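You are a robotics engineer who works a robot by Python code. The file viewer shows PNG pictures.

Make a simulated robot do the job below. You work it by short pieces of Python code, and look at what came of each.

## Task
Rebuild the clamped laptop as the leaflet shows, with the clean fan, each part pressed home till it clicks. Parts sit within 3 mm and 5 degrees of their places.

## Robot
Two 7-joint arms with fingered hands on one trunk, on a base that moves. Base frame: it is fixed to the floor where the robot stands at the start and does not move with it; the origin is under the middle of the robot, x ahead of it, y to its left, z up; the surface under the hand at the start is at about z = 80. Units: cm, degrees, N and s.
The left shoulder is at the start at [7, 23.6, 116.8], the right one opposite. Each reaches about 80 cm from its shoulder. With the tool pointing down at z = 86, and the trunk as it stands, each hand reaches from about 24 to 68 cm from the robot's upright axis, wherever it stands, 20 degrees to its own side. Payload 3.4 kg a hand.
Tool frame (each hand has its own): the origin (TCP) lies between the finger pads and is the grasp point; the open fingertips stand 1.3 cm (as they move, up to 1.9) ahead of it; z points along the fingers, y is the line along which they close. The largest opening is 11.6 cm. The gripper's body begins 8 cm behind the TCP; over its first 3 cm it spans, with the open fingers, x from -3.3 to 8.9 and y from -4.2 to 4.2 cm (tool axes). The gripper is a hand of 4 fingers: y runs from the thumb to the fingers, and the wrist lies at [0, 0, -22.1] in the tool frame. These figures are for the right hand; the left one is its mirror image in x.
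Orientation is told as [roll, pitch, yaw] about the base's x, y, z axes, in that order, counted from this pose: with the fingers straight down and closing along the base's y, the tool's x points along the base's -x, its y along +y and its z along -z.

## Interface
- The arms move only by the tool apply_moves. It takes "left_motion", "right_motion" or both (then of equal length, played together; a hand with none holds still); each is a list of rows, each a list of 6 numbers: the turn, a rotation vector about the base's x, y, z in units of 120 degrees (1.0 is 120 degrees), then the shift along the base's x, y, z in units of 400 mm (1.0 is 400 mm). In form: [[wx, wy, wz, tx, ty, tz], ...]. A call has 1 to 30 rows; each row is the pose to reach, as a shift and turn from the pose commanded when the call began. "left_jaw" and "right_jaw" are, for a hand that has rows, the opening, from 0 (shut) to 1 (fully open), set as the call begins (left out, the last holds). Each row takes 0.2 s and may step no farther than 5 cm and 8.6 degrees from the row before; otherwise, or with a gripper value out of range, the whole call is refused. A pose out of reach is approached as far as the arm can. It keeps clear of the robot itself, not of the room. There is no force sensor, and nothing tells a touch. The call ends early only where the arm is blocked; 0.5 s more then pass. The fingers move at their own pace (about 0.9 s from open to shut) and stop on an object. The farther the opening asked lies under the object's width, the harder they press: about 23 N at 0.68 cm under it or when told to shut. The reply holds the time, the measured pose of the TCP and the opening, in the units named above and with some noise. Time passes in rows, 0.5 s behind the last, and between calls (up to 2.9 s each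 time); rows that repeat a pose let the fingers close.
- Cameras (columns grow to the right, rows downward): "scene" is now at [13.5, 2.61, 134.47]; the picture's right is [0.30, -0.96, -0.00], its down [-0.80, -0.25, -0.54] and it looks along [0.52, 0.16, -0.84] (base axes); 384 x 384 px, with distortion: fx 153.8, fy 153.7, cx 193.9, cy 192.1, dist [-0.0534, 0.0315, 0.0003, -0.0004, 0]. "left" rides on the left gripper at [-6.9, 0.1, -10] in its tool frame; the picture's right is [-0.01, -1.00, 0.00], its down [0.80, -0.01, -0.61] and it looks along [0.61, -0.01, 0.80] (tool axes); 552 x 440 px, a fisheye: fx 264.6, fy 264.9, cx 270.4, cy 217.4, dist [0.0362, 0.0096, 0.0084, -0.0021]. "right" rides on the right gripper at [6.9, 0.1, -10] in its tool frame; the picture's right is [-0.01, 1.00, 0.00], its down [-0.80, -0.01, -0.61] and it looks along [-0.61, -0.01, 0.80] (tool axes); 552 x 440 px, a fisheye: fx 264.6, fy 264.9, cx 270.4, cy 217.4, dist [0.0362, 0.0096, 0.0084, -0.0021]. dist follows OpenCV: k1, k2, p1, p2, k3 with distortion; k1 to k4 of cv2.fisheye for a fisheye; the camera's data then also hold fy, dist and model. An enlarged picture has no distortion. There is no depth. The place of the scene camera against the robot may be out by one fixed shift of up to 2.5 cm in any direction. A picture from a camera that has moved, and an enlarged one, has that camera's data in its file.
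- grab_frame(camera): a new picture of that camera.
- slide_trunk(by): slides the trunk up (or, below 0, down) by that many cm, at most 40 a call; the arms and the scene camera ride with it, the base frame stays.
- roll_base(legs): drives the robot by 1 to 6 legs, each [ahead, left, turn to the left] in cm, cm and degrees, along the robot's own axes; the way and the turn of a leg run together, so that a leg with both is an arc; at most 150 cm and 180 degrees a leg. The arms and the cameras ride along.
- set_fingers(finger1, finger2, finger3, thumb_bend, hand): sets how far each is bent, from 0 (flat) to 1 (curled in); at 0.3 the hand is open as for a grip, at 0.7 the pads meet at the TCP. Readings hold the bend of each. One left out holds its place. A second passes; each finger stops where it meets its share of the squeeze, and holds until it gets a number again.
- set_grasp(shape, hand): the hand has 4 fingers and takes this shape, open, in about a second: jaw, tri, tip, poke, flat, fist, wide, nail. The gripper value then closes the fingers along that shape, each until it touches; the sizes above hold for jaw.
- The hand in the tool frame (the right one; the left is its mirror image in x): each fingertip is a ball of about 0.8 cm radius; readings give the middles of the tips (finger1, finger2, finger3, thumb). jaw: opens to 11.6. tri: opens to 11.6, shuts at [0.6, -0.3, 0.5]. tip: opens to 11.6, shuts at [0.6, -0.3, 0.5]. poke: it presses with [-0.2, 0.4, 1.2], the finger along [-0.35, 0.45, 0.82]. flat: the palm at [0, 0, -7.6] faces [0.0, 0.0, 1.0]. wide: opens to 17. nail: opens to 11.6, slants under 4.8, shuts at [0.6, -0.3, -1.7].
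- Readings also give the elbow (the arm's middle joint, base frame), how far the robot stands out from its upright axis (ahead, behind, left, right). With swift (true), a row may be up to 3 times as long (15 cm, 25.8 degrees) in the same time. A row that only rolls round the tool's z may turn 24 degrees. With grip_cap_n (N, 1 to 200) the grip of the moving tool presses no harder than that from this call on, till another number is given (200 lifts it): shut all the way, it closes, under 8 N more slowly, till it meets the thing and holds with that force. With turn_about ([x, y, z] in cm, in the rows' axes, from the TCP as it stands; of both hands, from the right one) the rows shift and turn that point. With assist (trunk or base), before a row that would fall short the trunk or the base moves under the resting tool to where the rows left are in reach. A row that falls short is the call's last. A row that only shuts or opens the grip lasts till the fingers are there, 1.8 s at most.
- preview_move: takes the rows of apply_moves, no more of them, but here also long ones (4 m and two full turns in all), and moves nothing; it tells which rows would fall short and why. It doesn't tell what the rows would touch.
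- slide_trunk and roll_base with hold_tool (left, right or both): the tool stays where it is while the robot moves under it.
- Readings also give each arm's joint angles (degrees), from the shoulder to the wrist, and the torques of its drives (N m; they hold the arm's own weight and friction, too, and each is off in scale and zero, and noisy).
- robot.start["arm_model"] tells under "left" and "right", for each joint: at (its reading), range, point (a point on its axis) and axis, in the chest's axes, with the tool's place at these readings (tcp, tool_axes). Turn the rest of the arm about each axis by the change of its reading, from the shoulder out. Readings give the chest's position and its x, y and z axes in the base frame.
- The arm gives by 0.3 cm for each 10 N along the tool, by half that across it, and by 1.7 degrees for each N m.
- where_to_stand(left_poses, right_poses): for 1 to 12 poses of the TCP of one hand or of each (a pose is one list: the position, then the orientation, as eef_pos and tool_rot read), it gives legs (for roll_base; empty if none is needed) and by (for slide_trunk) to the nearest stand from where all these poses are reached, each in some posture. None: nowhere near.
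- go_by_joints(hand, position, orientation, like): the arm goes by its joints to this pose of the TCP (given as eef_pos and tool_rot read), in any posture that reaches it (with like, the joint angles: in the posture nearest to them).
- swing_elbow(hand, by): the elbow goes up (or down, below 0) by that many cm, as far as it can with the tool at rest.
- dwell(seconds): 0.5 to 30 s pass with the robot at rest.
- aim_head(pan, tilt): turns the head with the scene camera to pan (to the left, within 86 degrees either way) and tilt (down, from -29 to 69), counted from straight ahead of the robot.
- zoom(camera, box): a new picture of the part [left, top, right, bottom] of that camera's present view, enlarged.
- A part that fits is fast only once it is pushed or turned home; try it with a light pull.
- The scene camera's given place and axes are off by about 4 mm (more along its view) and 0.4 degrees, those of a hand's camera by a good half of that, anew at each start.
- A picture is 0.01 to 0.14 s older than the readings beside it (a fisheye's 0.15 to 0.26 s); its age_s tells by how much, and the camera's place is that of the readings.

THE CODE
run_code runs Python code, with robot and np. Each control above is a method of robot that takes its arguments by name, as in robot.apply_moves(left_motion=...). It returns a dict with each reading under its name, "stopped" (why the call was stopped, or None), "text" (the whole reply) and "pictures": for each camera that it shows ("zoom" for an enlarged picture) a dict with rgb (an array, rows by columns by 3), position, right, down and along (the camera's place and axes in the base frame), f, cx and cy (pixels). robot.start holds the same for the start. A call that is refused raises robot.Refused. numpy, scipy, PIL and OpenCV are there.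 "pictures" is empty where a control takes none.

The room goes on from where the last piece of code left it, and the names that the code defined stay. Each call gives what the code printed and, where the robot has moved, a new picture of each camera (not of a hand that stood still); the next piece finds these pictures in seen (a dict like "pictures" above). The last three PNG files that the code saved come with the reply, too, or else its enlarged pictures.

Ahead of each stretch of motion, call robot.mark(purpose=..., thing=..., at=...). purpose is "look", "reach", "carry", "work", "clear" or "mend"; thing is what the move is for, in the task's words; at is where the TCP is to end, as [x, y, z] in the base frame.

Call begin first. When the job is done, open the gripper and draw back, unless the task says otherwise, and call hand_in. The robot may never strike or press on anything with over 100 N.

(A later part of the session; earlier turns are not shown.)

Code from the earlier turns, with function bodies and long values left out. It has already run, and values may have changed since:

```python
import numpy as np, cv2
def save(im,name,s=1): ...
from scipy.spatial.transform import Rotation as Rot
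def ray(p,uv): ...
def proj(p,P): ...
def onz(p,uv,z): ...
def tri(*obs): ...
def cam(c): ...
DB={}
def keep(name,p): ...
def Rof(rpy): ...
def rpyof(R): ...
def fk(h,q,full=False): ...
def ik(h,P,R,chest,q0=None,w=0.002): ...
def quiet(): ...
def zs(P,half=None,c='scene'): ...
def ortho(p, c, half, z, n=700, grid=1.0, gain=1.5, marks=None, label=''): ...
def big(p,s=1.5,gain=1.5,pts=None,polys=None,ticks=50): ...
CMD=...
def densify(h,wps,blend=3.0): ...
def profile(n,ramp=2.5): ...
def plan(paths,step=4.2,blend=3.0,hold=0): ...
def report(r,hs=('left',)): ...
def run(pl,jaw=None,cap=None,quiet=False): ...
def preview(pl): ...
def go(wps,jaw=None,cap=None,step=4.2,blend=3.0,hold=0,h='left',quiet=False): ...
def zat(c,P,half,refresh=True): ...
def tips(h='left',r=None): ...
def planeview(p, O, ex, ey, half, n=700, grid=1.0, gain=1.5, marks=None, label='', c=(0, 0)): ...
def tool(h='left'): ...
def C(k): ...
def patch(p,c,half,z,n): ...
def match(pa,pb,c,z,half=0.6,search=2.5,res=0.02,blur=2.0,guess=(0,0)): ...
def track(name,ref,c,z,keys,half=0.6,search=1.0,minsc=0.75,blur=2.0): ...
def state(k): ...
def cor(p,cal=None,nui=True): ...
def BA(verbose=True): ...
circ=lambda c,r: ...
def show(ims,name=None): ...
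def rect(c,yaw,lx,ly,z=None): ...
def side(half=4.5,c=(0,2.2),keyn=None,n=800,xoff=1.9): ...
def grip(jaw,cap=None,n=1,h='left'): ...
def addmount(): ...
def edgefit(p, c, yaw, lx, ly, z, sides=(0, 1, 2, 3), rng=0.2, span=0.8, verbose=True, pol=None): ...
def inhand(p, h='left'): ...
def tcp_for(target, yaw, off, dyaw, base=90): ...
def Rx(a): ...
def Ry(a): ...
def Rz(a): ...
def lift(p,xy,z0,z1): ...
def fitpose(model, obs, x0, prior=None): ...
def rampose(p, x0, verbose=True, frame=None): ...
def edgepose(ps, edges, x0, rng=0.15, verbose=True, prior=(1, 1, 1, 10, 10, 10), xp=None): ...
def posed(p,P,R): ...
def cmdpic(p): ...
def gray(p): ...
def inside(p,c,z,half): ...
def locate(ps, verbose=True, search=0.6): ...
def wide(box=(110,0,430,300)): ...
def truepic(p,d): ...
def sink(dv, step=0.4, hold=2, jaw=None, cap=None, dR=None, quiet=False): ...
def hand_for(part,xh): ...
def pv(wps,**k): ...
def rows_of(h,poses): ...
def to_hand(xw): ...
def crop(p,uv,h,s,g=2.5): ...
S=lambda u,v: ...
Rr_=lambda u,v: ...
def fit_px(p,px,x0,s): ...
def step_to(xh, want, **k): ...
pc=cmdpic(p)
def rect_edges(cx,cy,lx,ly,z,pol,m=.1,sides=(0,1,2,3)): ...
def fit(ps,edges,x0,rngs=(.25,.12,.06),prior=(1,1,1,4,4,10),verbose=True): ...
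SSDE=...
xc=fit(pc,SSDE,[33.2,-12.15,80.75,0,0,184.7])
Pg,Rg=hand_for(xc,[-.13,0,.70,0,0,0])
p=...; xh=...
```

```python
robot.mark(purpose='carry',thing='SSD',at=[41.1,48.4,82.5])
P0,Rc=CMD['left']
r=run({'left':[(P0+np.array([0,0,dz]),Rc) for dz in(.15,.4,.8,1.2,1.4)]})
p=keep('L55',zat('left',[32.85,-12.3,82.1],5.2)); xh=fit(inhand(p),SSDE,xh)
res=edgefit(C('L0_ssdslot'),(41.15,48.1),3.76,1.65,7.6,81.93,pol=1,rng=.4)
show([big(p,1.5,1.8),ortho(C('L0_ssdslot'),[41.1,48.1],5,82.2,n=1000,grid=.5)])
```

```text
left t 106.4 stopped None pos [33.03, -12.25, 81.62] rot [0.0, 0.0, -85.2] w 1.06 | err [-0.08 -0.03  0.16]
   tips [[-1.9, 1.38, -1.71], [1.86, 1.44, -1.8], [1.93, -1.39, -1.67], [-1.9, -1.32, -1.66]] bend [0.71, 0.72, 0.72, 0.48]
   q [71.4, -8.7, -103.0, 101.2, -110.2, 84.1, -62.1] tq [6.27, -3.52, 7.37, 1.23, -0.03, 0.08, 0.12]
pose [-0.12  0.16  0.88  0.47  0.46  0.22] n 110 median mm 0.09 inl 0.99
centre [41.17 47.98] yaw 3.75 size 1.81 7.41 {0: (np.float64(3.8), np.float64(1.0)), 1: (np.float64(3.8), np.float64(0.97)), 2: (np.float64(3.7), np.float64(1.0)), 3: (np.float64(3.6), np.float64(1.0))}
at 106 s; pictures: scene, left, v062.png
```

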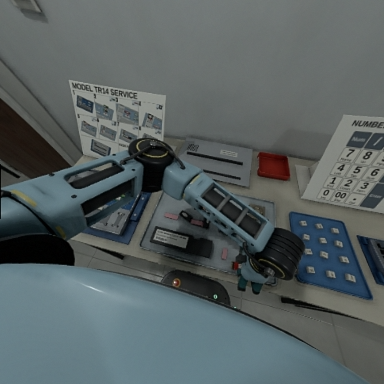

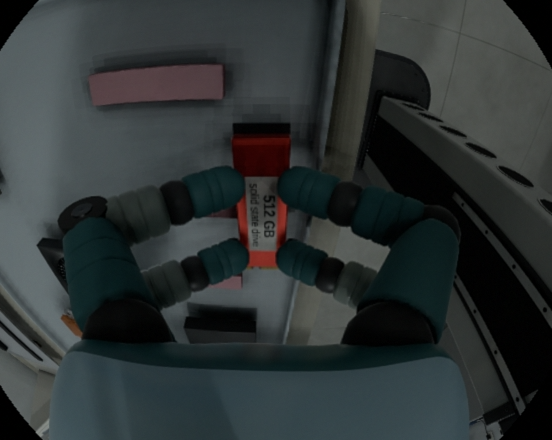

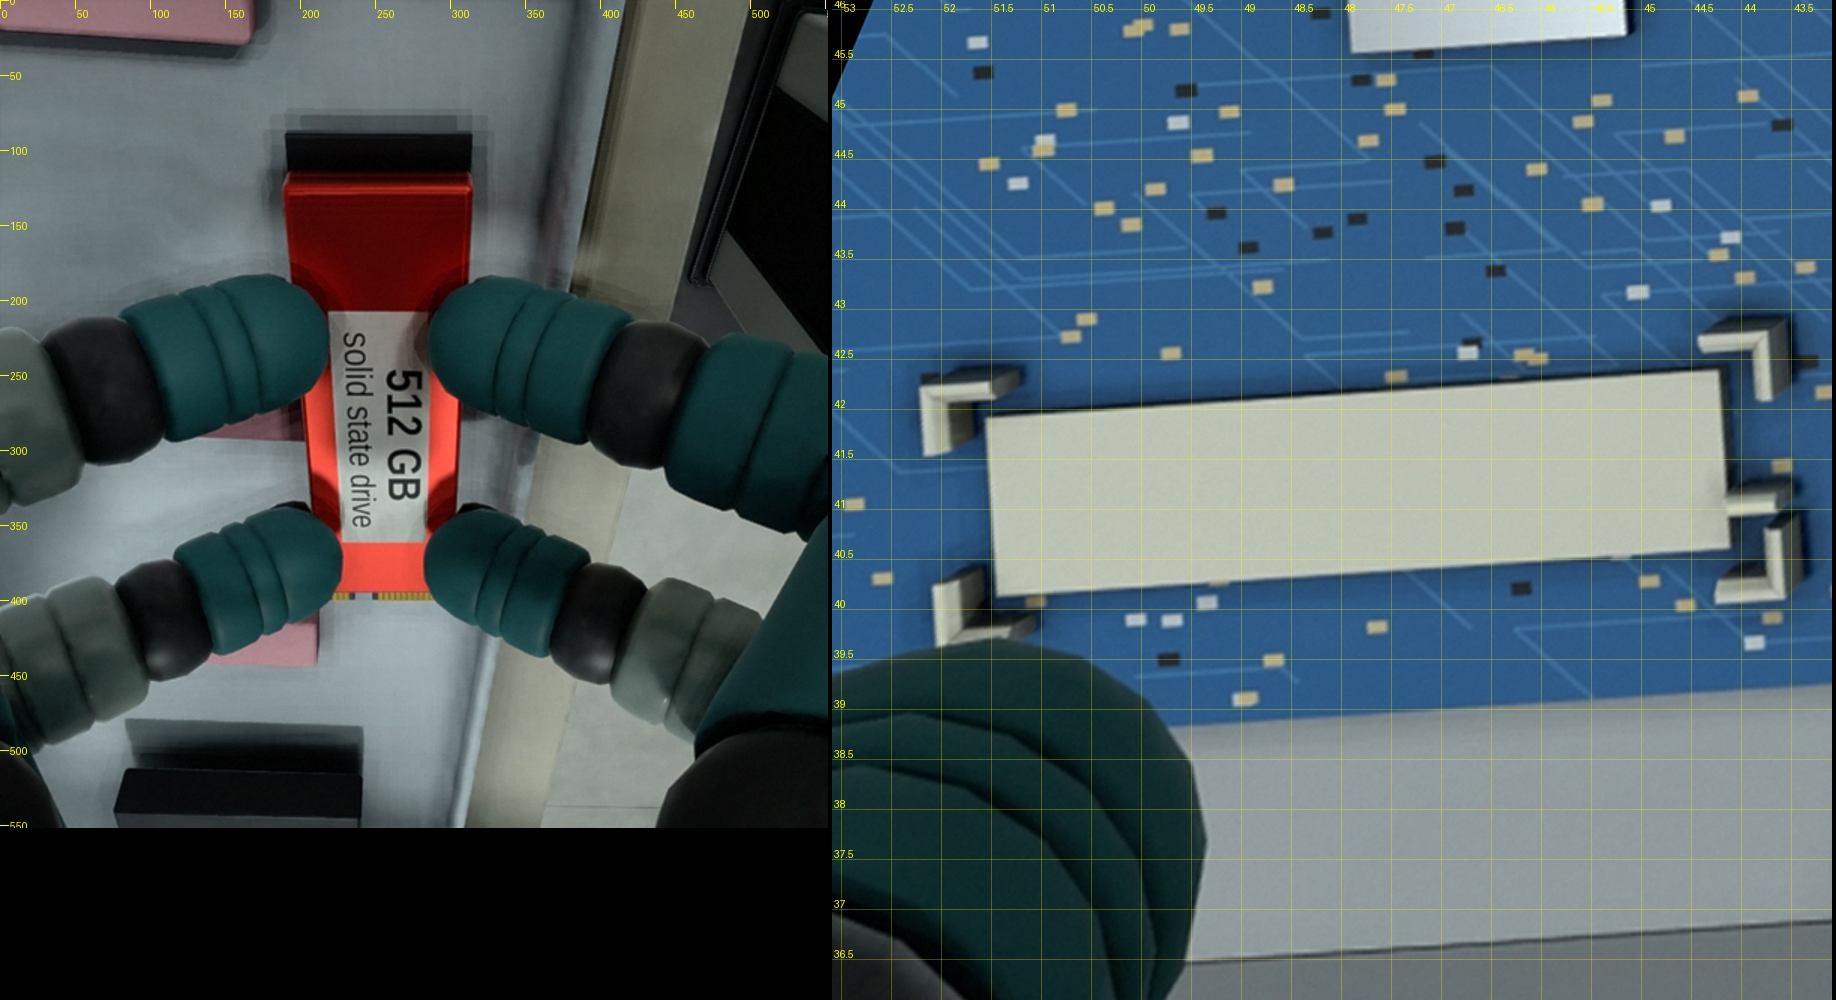

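```python
def partpic(p,x):
    R=Rot.from_euler('xyz',x[3:],degrees=True).as_matrix(); q=dict(p); q['position']=R.T@(p['position']-np.array(x[:3]))
    for k in('right','down','along'): q[k]=R.T@p[k]
    return q
ims=[]
for pp,x0 in((C('S26_rest'),[32.9,-12.3,80.99,0,0,184.9]),(C('L0_ssd'),[32.9,-12.45,80.99,0,0,184.9]),(pc,xc)):
    x=fit(pp,SSDE[:4],x0,prior=(1,1,.05,.2,.2,5)); ims.append(ortho(partpic(pp,x),[0,0],4.8,-.70,n=640,grid=.5,gain=2))
show(ims)
```

```text
pose [ 32.92 -12.45  80.99  -0.01   0.   185.01] n 80 median mm 0.03 inl 1.00
pose [ 32.92 -12.45  80.99   0.01  -0.   184.96] n 80 median mm 0.01 inl 1.00
pose [ 33.2  -12.16  80.79   0.02  -0.   184.7 ] n 80 median mm 0.01 inl 1.00
at 106 s; pictures: v063.png
```

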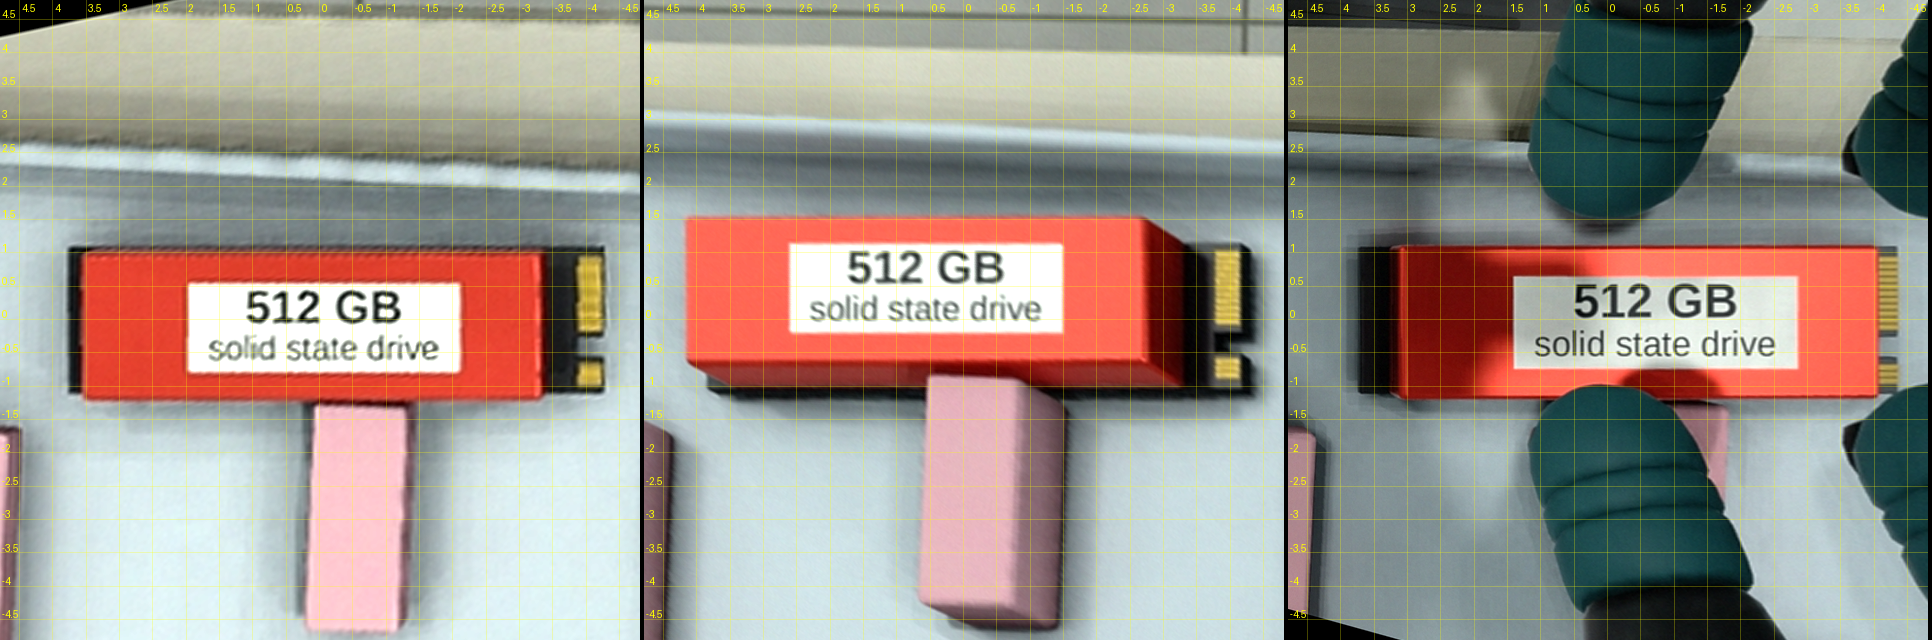

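```python
xh0=np.array([-.12,.14,.85,0,0,.22]); SSDT=np.array([41.17,48.08,83.6,0,0,3.76])
Pe,Re=hand_for(SSDT,xh0); Pe=Pe+[.08,0,-.05]
pl=plan({'left':[([33.8,-10,83.8],[0,0,-80]),([39.5,16,84.4],[0,0,0]),([41.2,45.5,84.5],[0,0,88]),(Pe+[0,0,1.0],Re),(Pe,Re)]},step=4.5,blend=2,hold=1)
preview(pl)
r=run(pl)
p=keep('L56',zat('left',SSDT[:3],5.2)); xh=fit(inhand(p),SSDE,xh); d=locate(cmdpic(wide()))
tp=truepic(p,d); xw=fit(tp,SSDE,SSDT)
show([ortho(tp,[41.2,47.9],5,82.28,n=920,grid=.5,gain=2,marks=[rect((41.19,47.83),3.76,2.2,8.0)])])
```

```text
27 rows: every row is in reach
left fingertips at the last pose, as now bent (base frame): [[39.8, 49.6, 84.5], [40.0, 45.8, 84.4], [42.8, 46.0, 84.4], [42.5, 49.8, 84.5]]
left t 112.8 stopped None pos [41.09, 47.79, 82.78] rot [0.2, -0.3, 93.4] w 1.06 | err [-0.29 -0.16  0.08]
   tips [[-1.9, 1.38, -1.71], [1.86, 1.44, -1.8], [1.93, -1.39, -1.67], [-1.9, -1.32, -1.66]] bend [0.71, 0.72, 0.72, 0.48]
   q [69.9, 103.4, -95.1, 114.5, -96.5, 65.9, 15.8] tq [2.37, 2.93, 6.64, -0.03, -0.12, 0.16, 0.06]
pose [-0.12  0.14  0.8   0.21 -0.23  0.32] n 113 median mm 0.05 inl 0.93
TCP true-cmd [-0.22  0.17 -0.06] yaw -0.08 n 52 inl 44
pose [41.03 48.2  83.43 -2.25 -0.69  3.96] n 115 median mm 0.08 inl 0.77
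at 113 s; pictures: scene, left, v064.png
```

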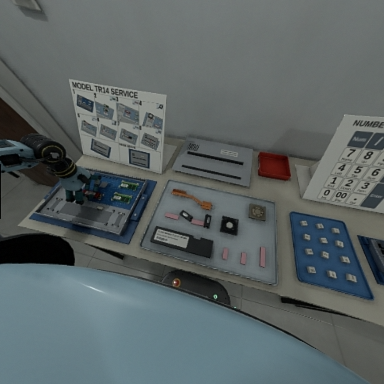

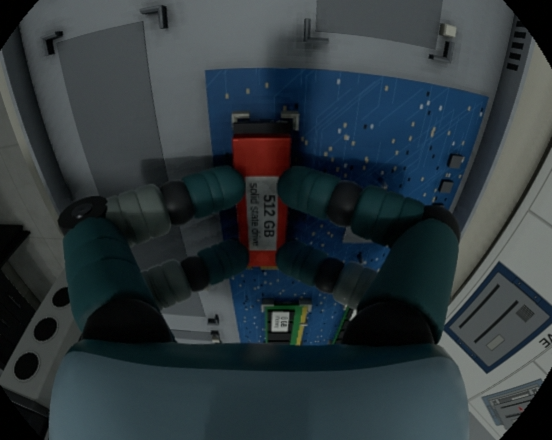

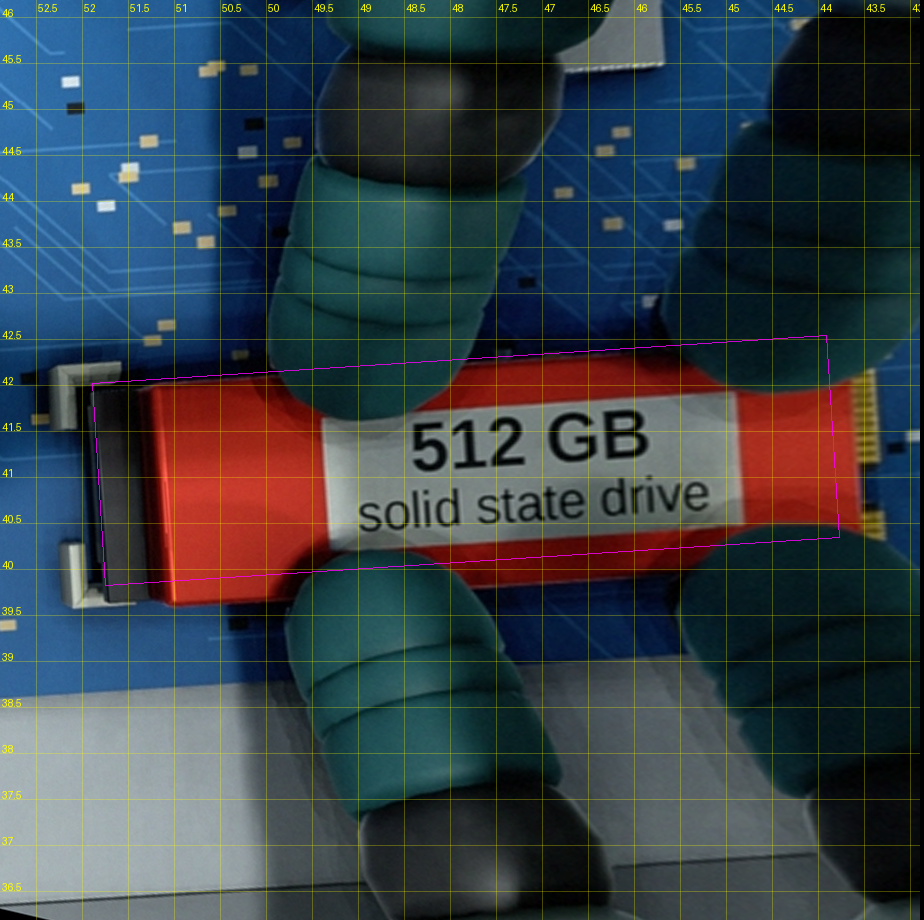

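```python
def world_of(xh,d):
    P=CMD['left'][0]+d[:3]; Rw=Rz(d[3])@CMD['left'][1]@Rof([0,0,90]).T
    return np.r_[P+Rw@np.array(xh[:3]),Rot.from_matrix(Rw@Rot.from_euler('xyz',xh[3:],degrees=True).as_matrix()).as_euler('xyz',degrees=True)]
print(world_of(xh,d))
P0,Rc=CMD['left']
r=go([(P0+[.15,-.17,-.08],None),(P0+[.15,-.17,-.25],None)],step=.2,blend=.05,hold=1)
p=keep('L57',zat('left',SSDT[:3],5.2)); xh=fit(inhand(p),SSDE,xh); d=locate(cmdpic(wide())); print(world_of(xh,d))
show([big(zat('left',[40.9,51.5,82.3],2.0),1.6,2.2),big(zat('scene',[41.3,46,82.6],5.5),2.3,1.8)])
```

```text
[41.03 48.25 83.44  0.21 -0.23  3.77]
left t 114.0 stopped None pos [41.53, 47.58, 82.5] rot [0.2, -0.3, 93.4] w 1.05 | err [ 0.   -0.2   0.05]
   tips [[-1.9, 1.38, -1.71], [1.86, 1.44, -1.8], [1.93, -1.39, -1.67], [-1.9, -1.32, -1.66]] bend [0.72, 0.72, 0.72, 0.48]
   q [69.6, 102.6, -95.2, 114.4, -96.8, 65.5, 16.5] tq [2.43, 3.47, 6.35, -0.7, -0.16, 0.01, 0.05]
pose [-0.12  0.12  0.78  0.14  0.34  0.36] n 114 median mm 0.04 inl 0.92
TCP true-cmd [-0.11 -0.04  0.03] yaw -0.07 n 52 inl 48
[41.29 47.85 83.26  0.14  0.34  3.83]
at 114 s; pictures: scene, left, v065.png
```

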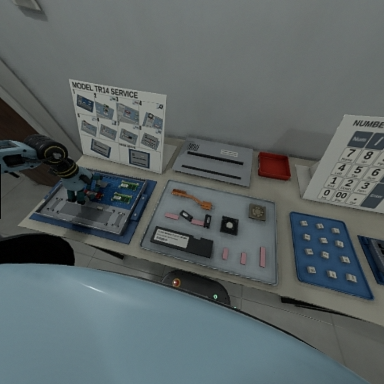

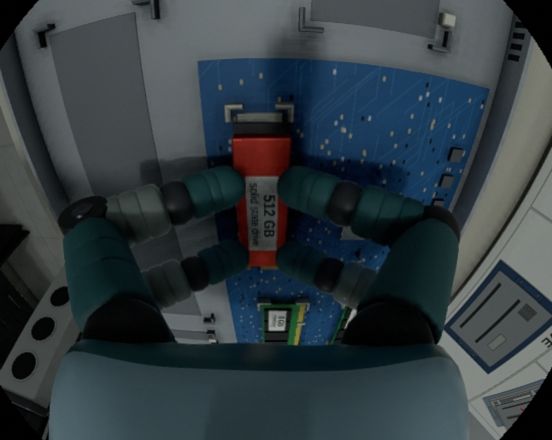

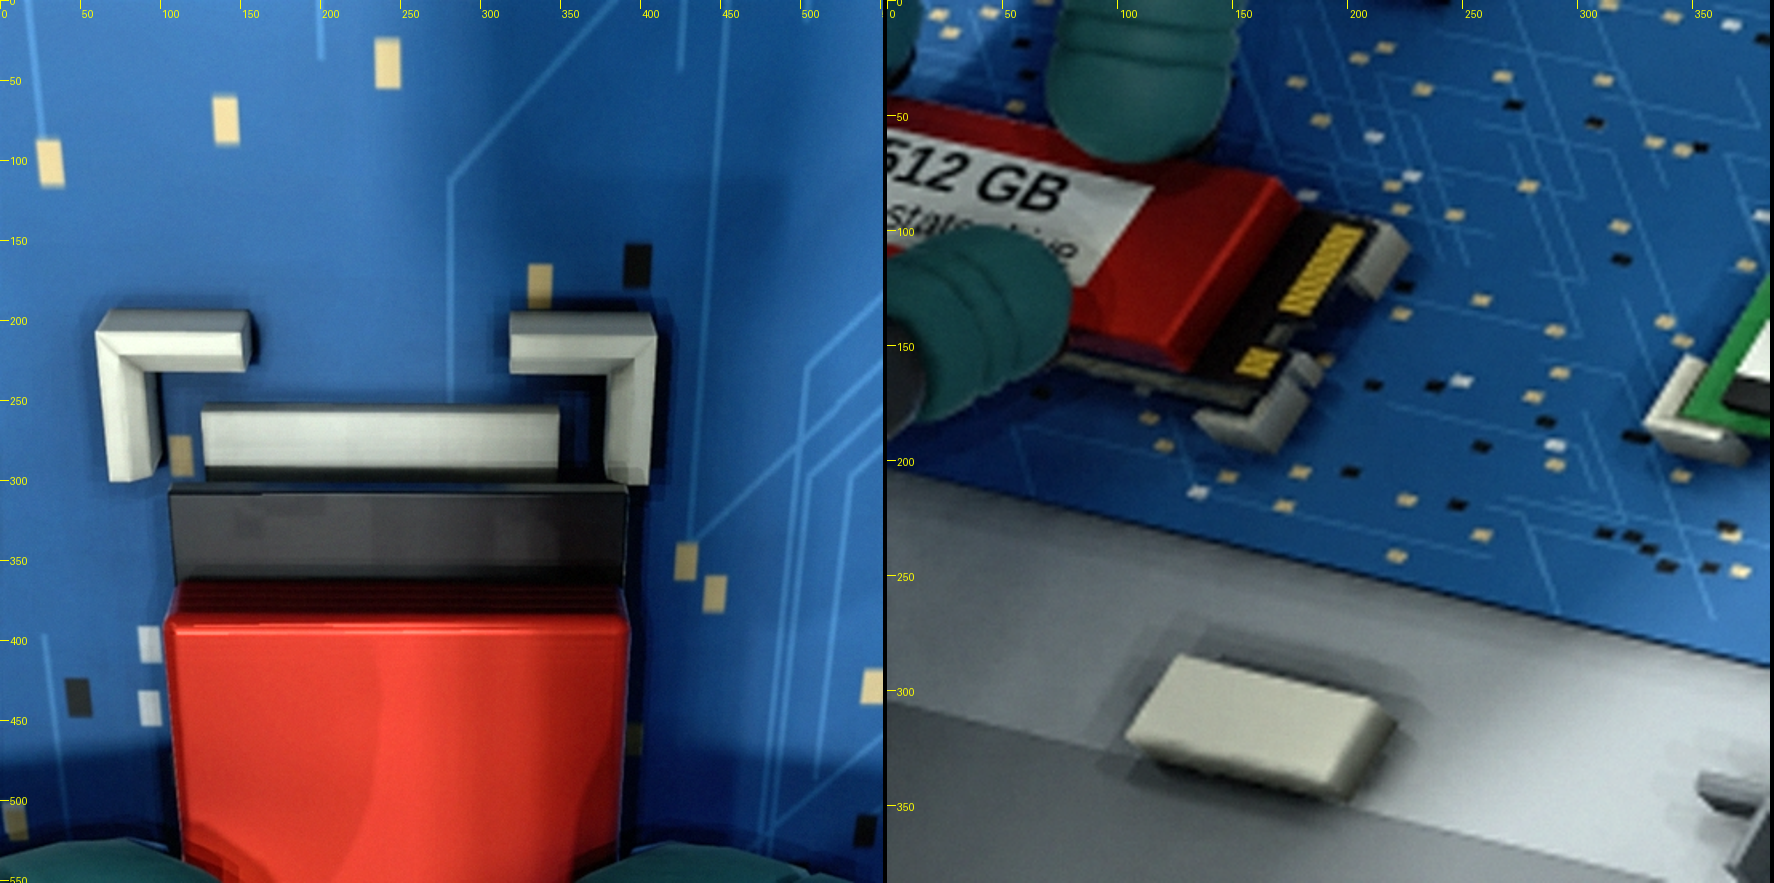

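```python
P0,Rc=CMD['left']
r=go([(P0+[-.10,.22,0],None)],step=.2,hold=2)
p=keep('L58',zat('left',SSDT[:3],5.2)); xh=fit(inhand(p),SSDE,xh); d=locate(cmdpic(wide())); xw=world_of(xh,d); print(xw)
if np.abs(xw[:2]-SSDT[:2]).max()<.085:
    r=go([(CMD['left'][0]+[0,0,-.33],None)],step=.2,hold=2)
    p=keep('L59',zat('left',SSDT[:3],5.2)); xh=fit(inhand(p),SSDE,xh); d=locate(cmdpic(wide())); xw=world_of(xh,d); print(xw)
show([big(zat('left',[40.9,51.5,82.3],2.0),1.6,2.2),big(zat('scene',[41.3,46,82.6],5.5),2.3,1.8)])
```

```text
left t 114.8 stopped None pos [41.26, 47.76, 82.4] rot [0.2, -0.3, 93.4] w 1.05 | err [-0.17 -0.24 -0.05]
   tips [[-1.9, 1.38, -1.71], [1.86, 1.44, -1.8], [1.93, -1.39, -1.67], [-1.9, -1.32, -1.66]] bend [0.72, 0.72, 0.72, 0.48]
   q [69.5, 102.9, -95.2, 114.2, -96.6, 65.4, 16.0] tq [1.85, 3.4, 5.83, -0.77, -0.09, -0.04, -0.05]
pose [-0.12  0.12  0.77  0.48  0.24  0.28] n 112 median mm 0.04 inl 0.91
TCP true-cmd [-0.14 -0.09 -0.01] yaw -0.10 n 54 inl 49
[41.17 48.02 83.21  0.48  0.24  3.72]
left t 115.9 stopped None pos [41.49, 47.9, 82.22] rot [0.2, -0.3, 93.4] w 1.05 | err [ 0.06 -0.1   0.1 ]
   tips [[-1.9, 1.38, -1.71], [1.86, 1.44, -1.8], [1.93, -1.39, -1.67], [-1.9, -1.32, -1.66]] bend [0.72, 0.72, 0.72, 0.48]
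   q [69.3, 102.5, -95.5, 113.7, -96.7, 64.9, 15.9] tq [2.2, 3.75, 7.01, -0.06, -0.03, 0.1, 0.0]
pose [-0.12  0.12  0.77  0.43  0.16  0.27] n 113 median mm 0.04 inl 0.92
TCP true-cmd [-0.1   0.06 -0.04] yaw -0.08 n 49 inl 41
[41.2  48.18 82.85  0.43  0.16  3.73]
at 116 s; pictures: scene, left, v066.png
```

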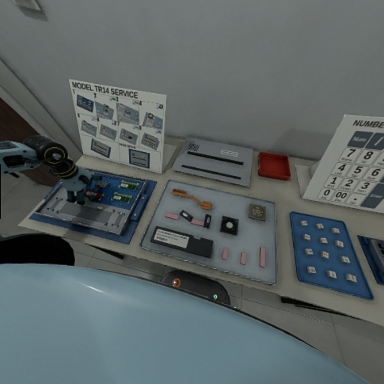

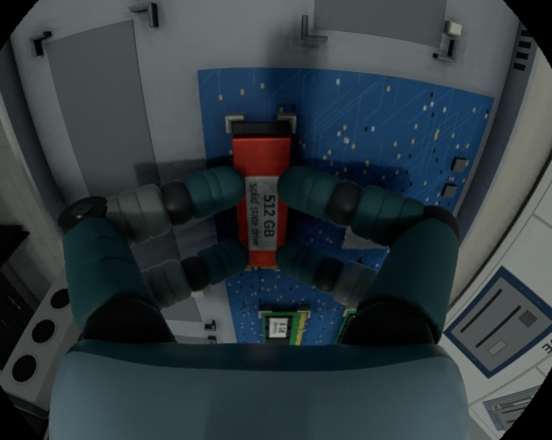

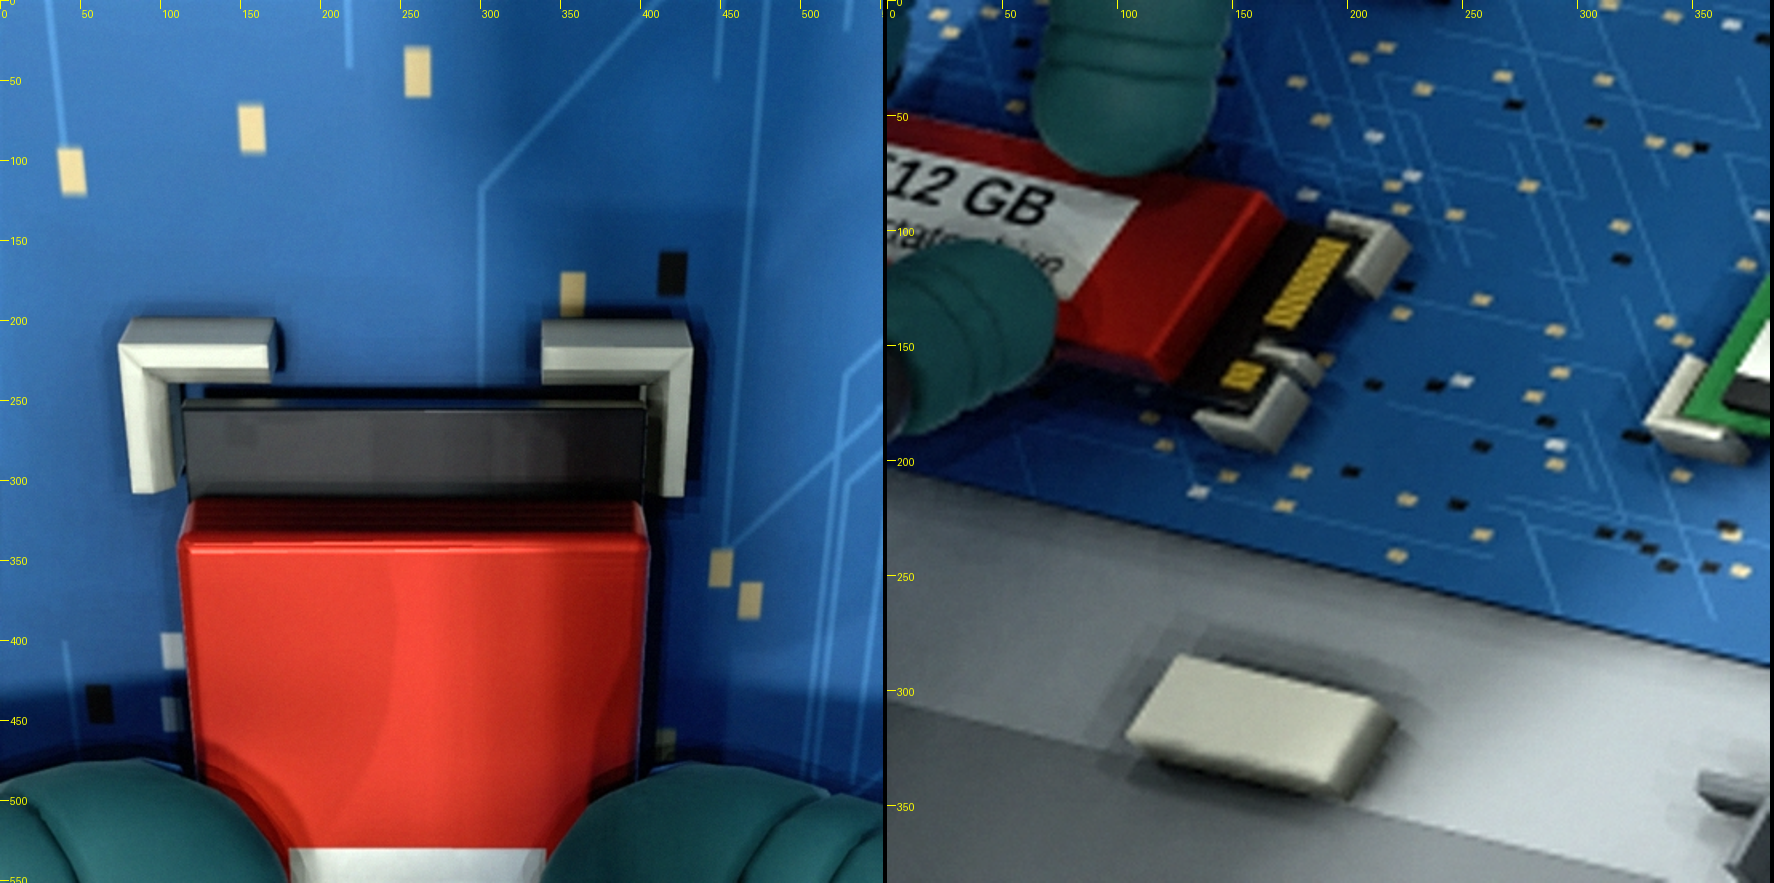

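```python
robot.mark(purpose='work',thing='SSD',at=[41.4,47.95,81.8])
r=go([(CMD['left'][0]+[0,-.04,-.95],None)],step=.35,hold=2)
p=keep('L60',zat('left',SSDT[:3],5.2)); xh=fit(inhand(p),SSDE,xh+[0,0,.1,0,0,0]); d=locate(cmdpic(wide())); xw=world_of(xh,d); print(xw)
show([big(zat('left',[40.9,51.5,82.3],2.0),1.6,2.2),big(zat('scene',[41.3,46,82.6],5.5),2.3,1.8)])
```

```text
left t 117.2 stopped None pos [41.44, 47.93, 81.76] rot [0.0, -0.3, 93.4] w 1.23 | err [ 0.01 -0.03  0.59]
   tips [[-1.92, 1.41, -1.78], [1.92, 1.34, -1.83], [1.89, -1.32, -1.83], [-1.91, -1.29, -1.77]] bend [0.71, 0.71, 0.72, 0.48]
   q [68.8, 102.0, -95.7, 113.2, -96.9, 64.1, 15.9] tq [-0.06, -0.97, 0.42, 1.71, 0.8, -0.44, -0.01]
pose [-0.16  0.13  0.85  0.02  0.3   0.31] n 113 median mm 0.04 inl 0.92
TCP true-cmd [-0.07  0.08  0.64] yaw 0.31 n 17 inl 9
[41.19 48.15 82.66  0.02  0.3   4.16]
at 117 s; pictures: scene, left, v067.png
```

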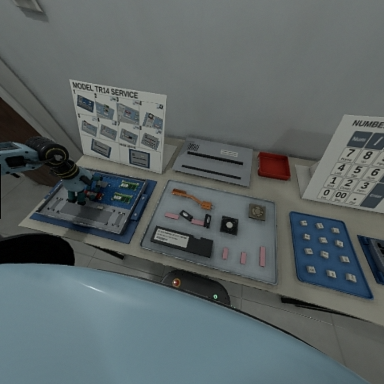

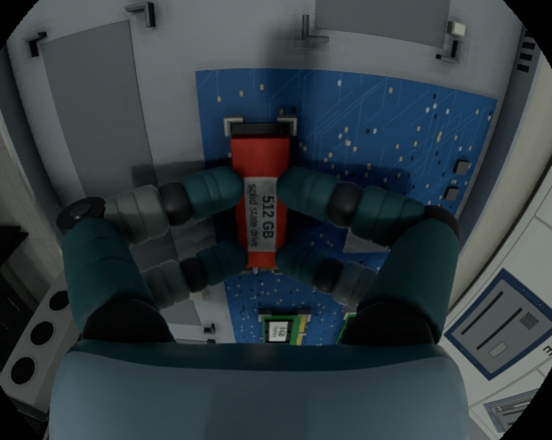

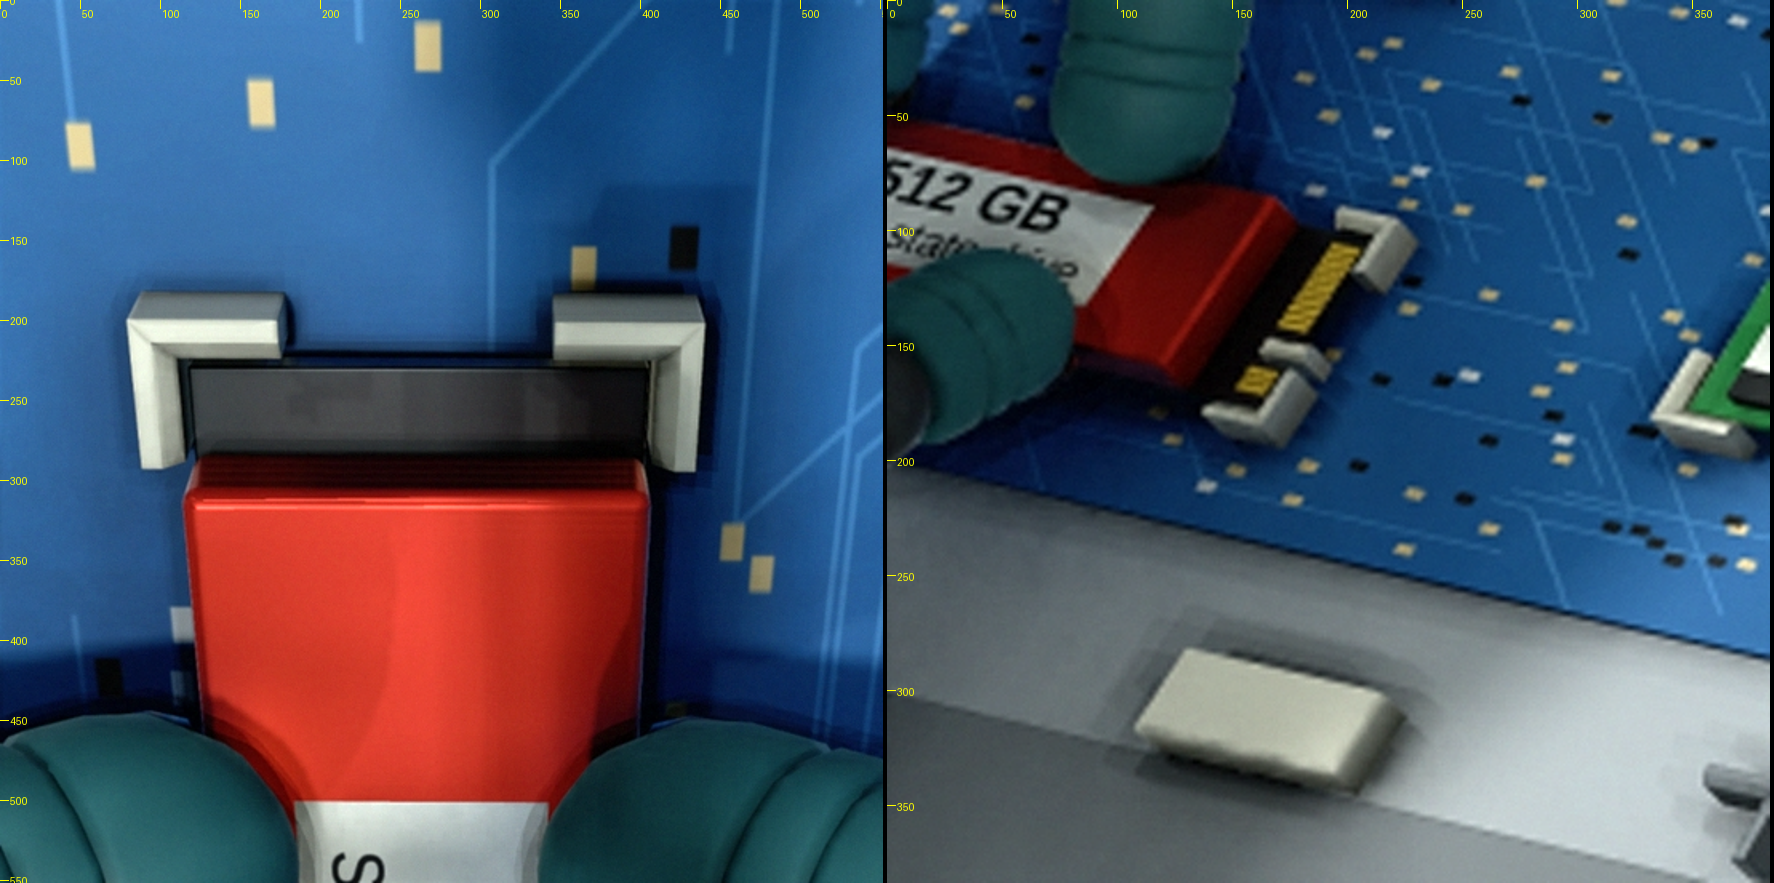

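```python
print(CMD['left'][0], rpyof(CMD['left'][1]))
print(list(DB.keys()))
print(SSDE if 'SSDE' in globals() else None)
print(SSDT if 'SSDT' in globals() else None)
```

```text
[41.43 47.96 81.17] [ 0.    0.   93.54]
['L0_ram', 'L0_cpu', 'L0_fan', 'R0_ramA', 'R0_ramB', 'R0_fan', 'R0_spk', 'R0_hs', 'R0_cover', 'L0_spk', 'L0_hs', 'L0_ssd', 'L0_bat', 'L0_spkR', 'L0_ram1', 'L0_ram2', 'L0_ssdslot', 'L0_spkL', 'S1_ram', 'S1_ssd', 'S1_spk', 'S1_bat', 'S1_cover', 'S1_slots', 'S1_lapL', 'L1_ramA', 'L1_ramB', 'R2_hand', 'S2_hand', 'L2_ramA', 'L2_ramB', 'L2_fan', 'L2_full', 'R2_tip', 'L2_tip', 'R2_ramA', 'R2_ramB', 'R2_fan', 'R2_ssd', 'R2_bat', 'R2_spk', 'L2_spk', 'L2_dirty', 'L3_ramA', 'R3', 'L4_ramA', 'R4', 'L5_ramA', 'R5', 'L6_ramA', 'R6', 'L7_s1', 'L7_s2', 'L7_full', 'L7_held', 'L8', 'L9', 'S9', 'L9b', 'L10w', 'L10', 'L11', 'L12', 'L13', 'L14', 'L15', 'L16', 'L17', 'L18', 'L19', 'L20', 'L21', 'L22', 'L23', 'S23', 'S24', 'L25', 'S25', 'R26_rest', 'S26_rest', 'L27', 'L27_rest', 'L28', 'L29', 'R29', 'L30', 'R30', 'L31', 'R31', 'L32', 'L33', 'R33', 'L34', 'L35', 'L36', 'L37', 'L38', 'L39', 'L40', 'S41', 'R41', 'L42', 'L43', 'L44', 'L45', 'L46', 'L47', 'L48', 'L49', 'L50', 'L51', 'L52', 'L53', 'R53', 'L54', 'R54', 'L55', 'L56', 'L57', 'L58', 'L59', 'L60']
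[((0.655, -2.1624999999999996, 0.0), (0.655, 1.6524999999999999, 0.0), (-0.2, 1, 1)), ((-0.555, -2.2624999999999997, 0.0), (0.555, -2.2624999999999997, 0.0), (-0.2, 1, 1)), ((-0.655, 1.6524999999999999, 0.0), (-0.655, -2.1624999999999996, 0.0), (-0.2, 1, 1)), ((0.555, 1.7525, 0.0), (-0.555, 1.7525, 0.0), (-0.2, 1, 1)), ((-0.9500000000000001, -3.375, 0), (0.9500000000000001, -3.375, 0), (1, -1, -1)), ((1.05, 1.9, 0), (1.05, 3.2, 0), (1, -1, -1)), ((-1.05, 3.2, 0), (-1.05, 1.9, 0), (1, -1, -1))]
[41.17 48.08 83.6   0.    0.    3.76]
at 117 s; pictures: none, as the robot has not moved
```

```python
P=CMD['left'][0]+np.array([0,0,1.75])
robot.mark(purpose='work',thing='SSD (light pull to check the click)',at=[float(v) for v in P])
r=go([(P,None)],step=.5,hold=2)
w=keep('L61',wide()); d=locate(cmdpic(w))
tp=truepic(w,d)
x=fit(tp,SSDE,[41.17,48.08,82.68,0,0,3.76]); print(x)
show([big(w,1.2)])
```

```text
left t 119.2 stopped None pos [41.37, 47.65, 83.0] rot [0.1, -0.3, 93.4] w 0.0 | err [-0.06 -0.31  0.08]
   tips [[-1.91, 0.74, -1.69], [1.88, 0.67, -1.66], [1.89, -0.62, -1.73], [-1.87, -0.53, -1.72]] bend [0.76, 0.76, 0.76, 0.55]
   q [69.2, 103.3, -94.0, 114.7, -96.3, 66.2, 16.0] tq [2.39, 2.97, 6.59, -0.71, -0.07, 0.05, 0.04]
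TCP true-cmd [-0.13 -0.1   0.02] yaw -0.10 n 48 inl 46
pose [41.16 48.27 82.79  0.79 -0.04  3.83] n 82 median mm 0.06 inl 0.94
[41.16 48.27 82.79  0.79 -0.04  3.83]
at 119 s; pictures: scene, left, v068.png
```

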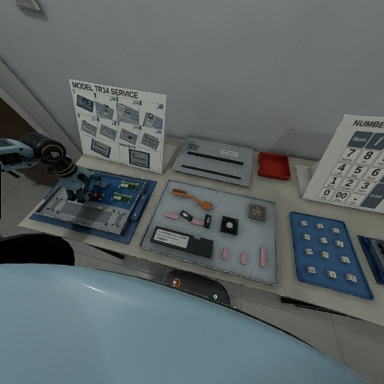

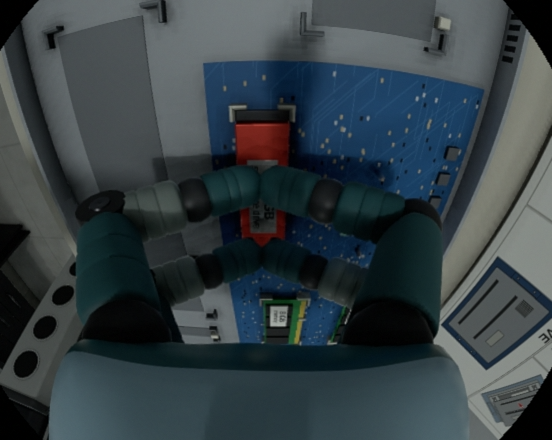

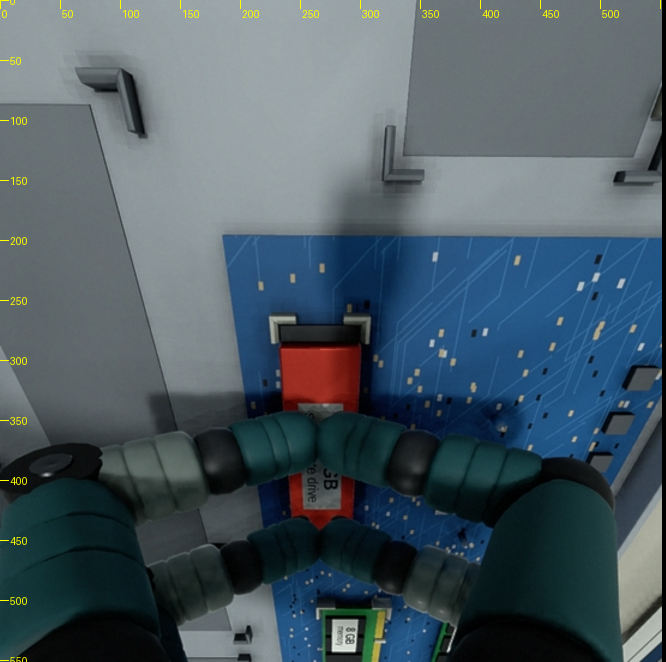

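```python
a=ortho(tp,(41.17,49.5),2.6,82.68,n=650,grid=.5,marks=[rect((41.17,48.08),3.76,2.1,6.75),rect((41.17+0.255*np.sin(np.radians(3.76)),48.08-0.255),3.76,1.31,4.015)],label='L61')
w0=DB['L60']
show([a])
for k in ['L57','L58','L59','L60']: print(k,DB[k]['position'],DB[k]['f'])
```

```text
L57 [40.85 54.5  92.49] 500.5
L58 [40.82 54.89 92.62] 525.1
L59 [40.87 54.83 92.23] 501.5
L60 [40.89 54.92 91.93] 486.7
at 119 s; pictures: v069.png
```

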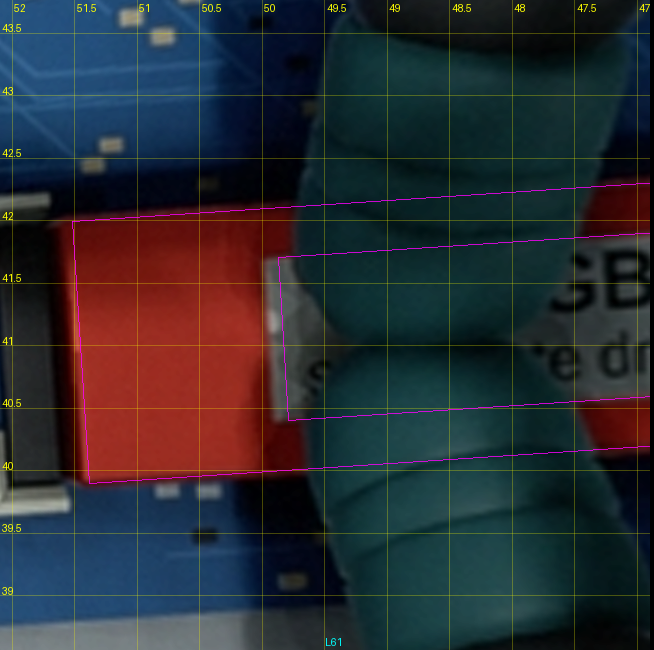

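```python
print({k:(np.round(C(k)['position'],1),round(C(k)['f'])) for k in ['L0_fan','L2_fan','R0_fan','R2_fan','L0_cpu','L0_hs','L0_spk','R0_hs','R0_spk','L2_spk']})
show([ortho(C('L0_fan'),(45.2,58.8),5,81.7,n=700,label='L0_fan bay'),ortho(C('L2_fan'),(44.93,-5.24),4.2,81.63,n=700,gain=2.5,marks=[rect((44.93,-5.24),2.2,5.8,5.8)],label='L2_fan')])
show([big(DB['L0_fan'],1.3),big(DB['L2_fan'],1.3,gain=2.5)])
show([big(DB['R0_fan'],1.3,gain=2.5),big(DB['R2_fan'],1.3,gain=2.5)])
```

```text
{'L0_fan': (array([ 52.9,  30.5, 115.9]), 928), 'L2_fan': (array([52.2,  1.7, 98. ]), 840), 'R0_fan': (array([ 46.2, -11.4, 115.4]), 1223), 'R2_fan': (array([ 41.7, -51. , 111.8]), 2059), 'L0_cpu': (array([ 52.9,  30.5, 115.9]), 922), 'L0_hs': (array([ 52.9,  30.5, 115.9]), 612), 'L0_spk': (array([ 52.9,  30.5, 115.9]), 988), 'R0_hs': (array([ 46.2, -11.4, 115.4]), 685), 'R0_spk': (array([ 46.2, -11.4, 115.4]), 815), 'L2_spk': (array([52.2,  1.7, 98. ]), 740)}
at 119 s; pictures: v070.png, v071.png, v072.png
```

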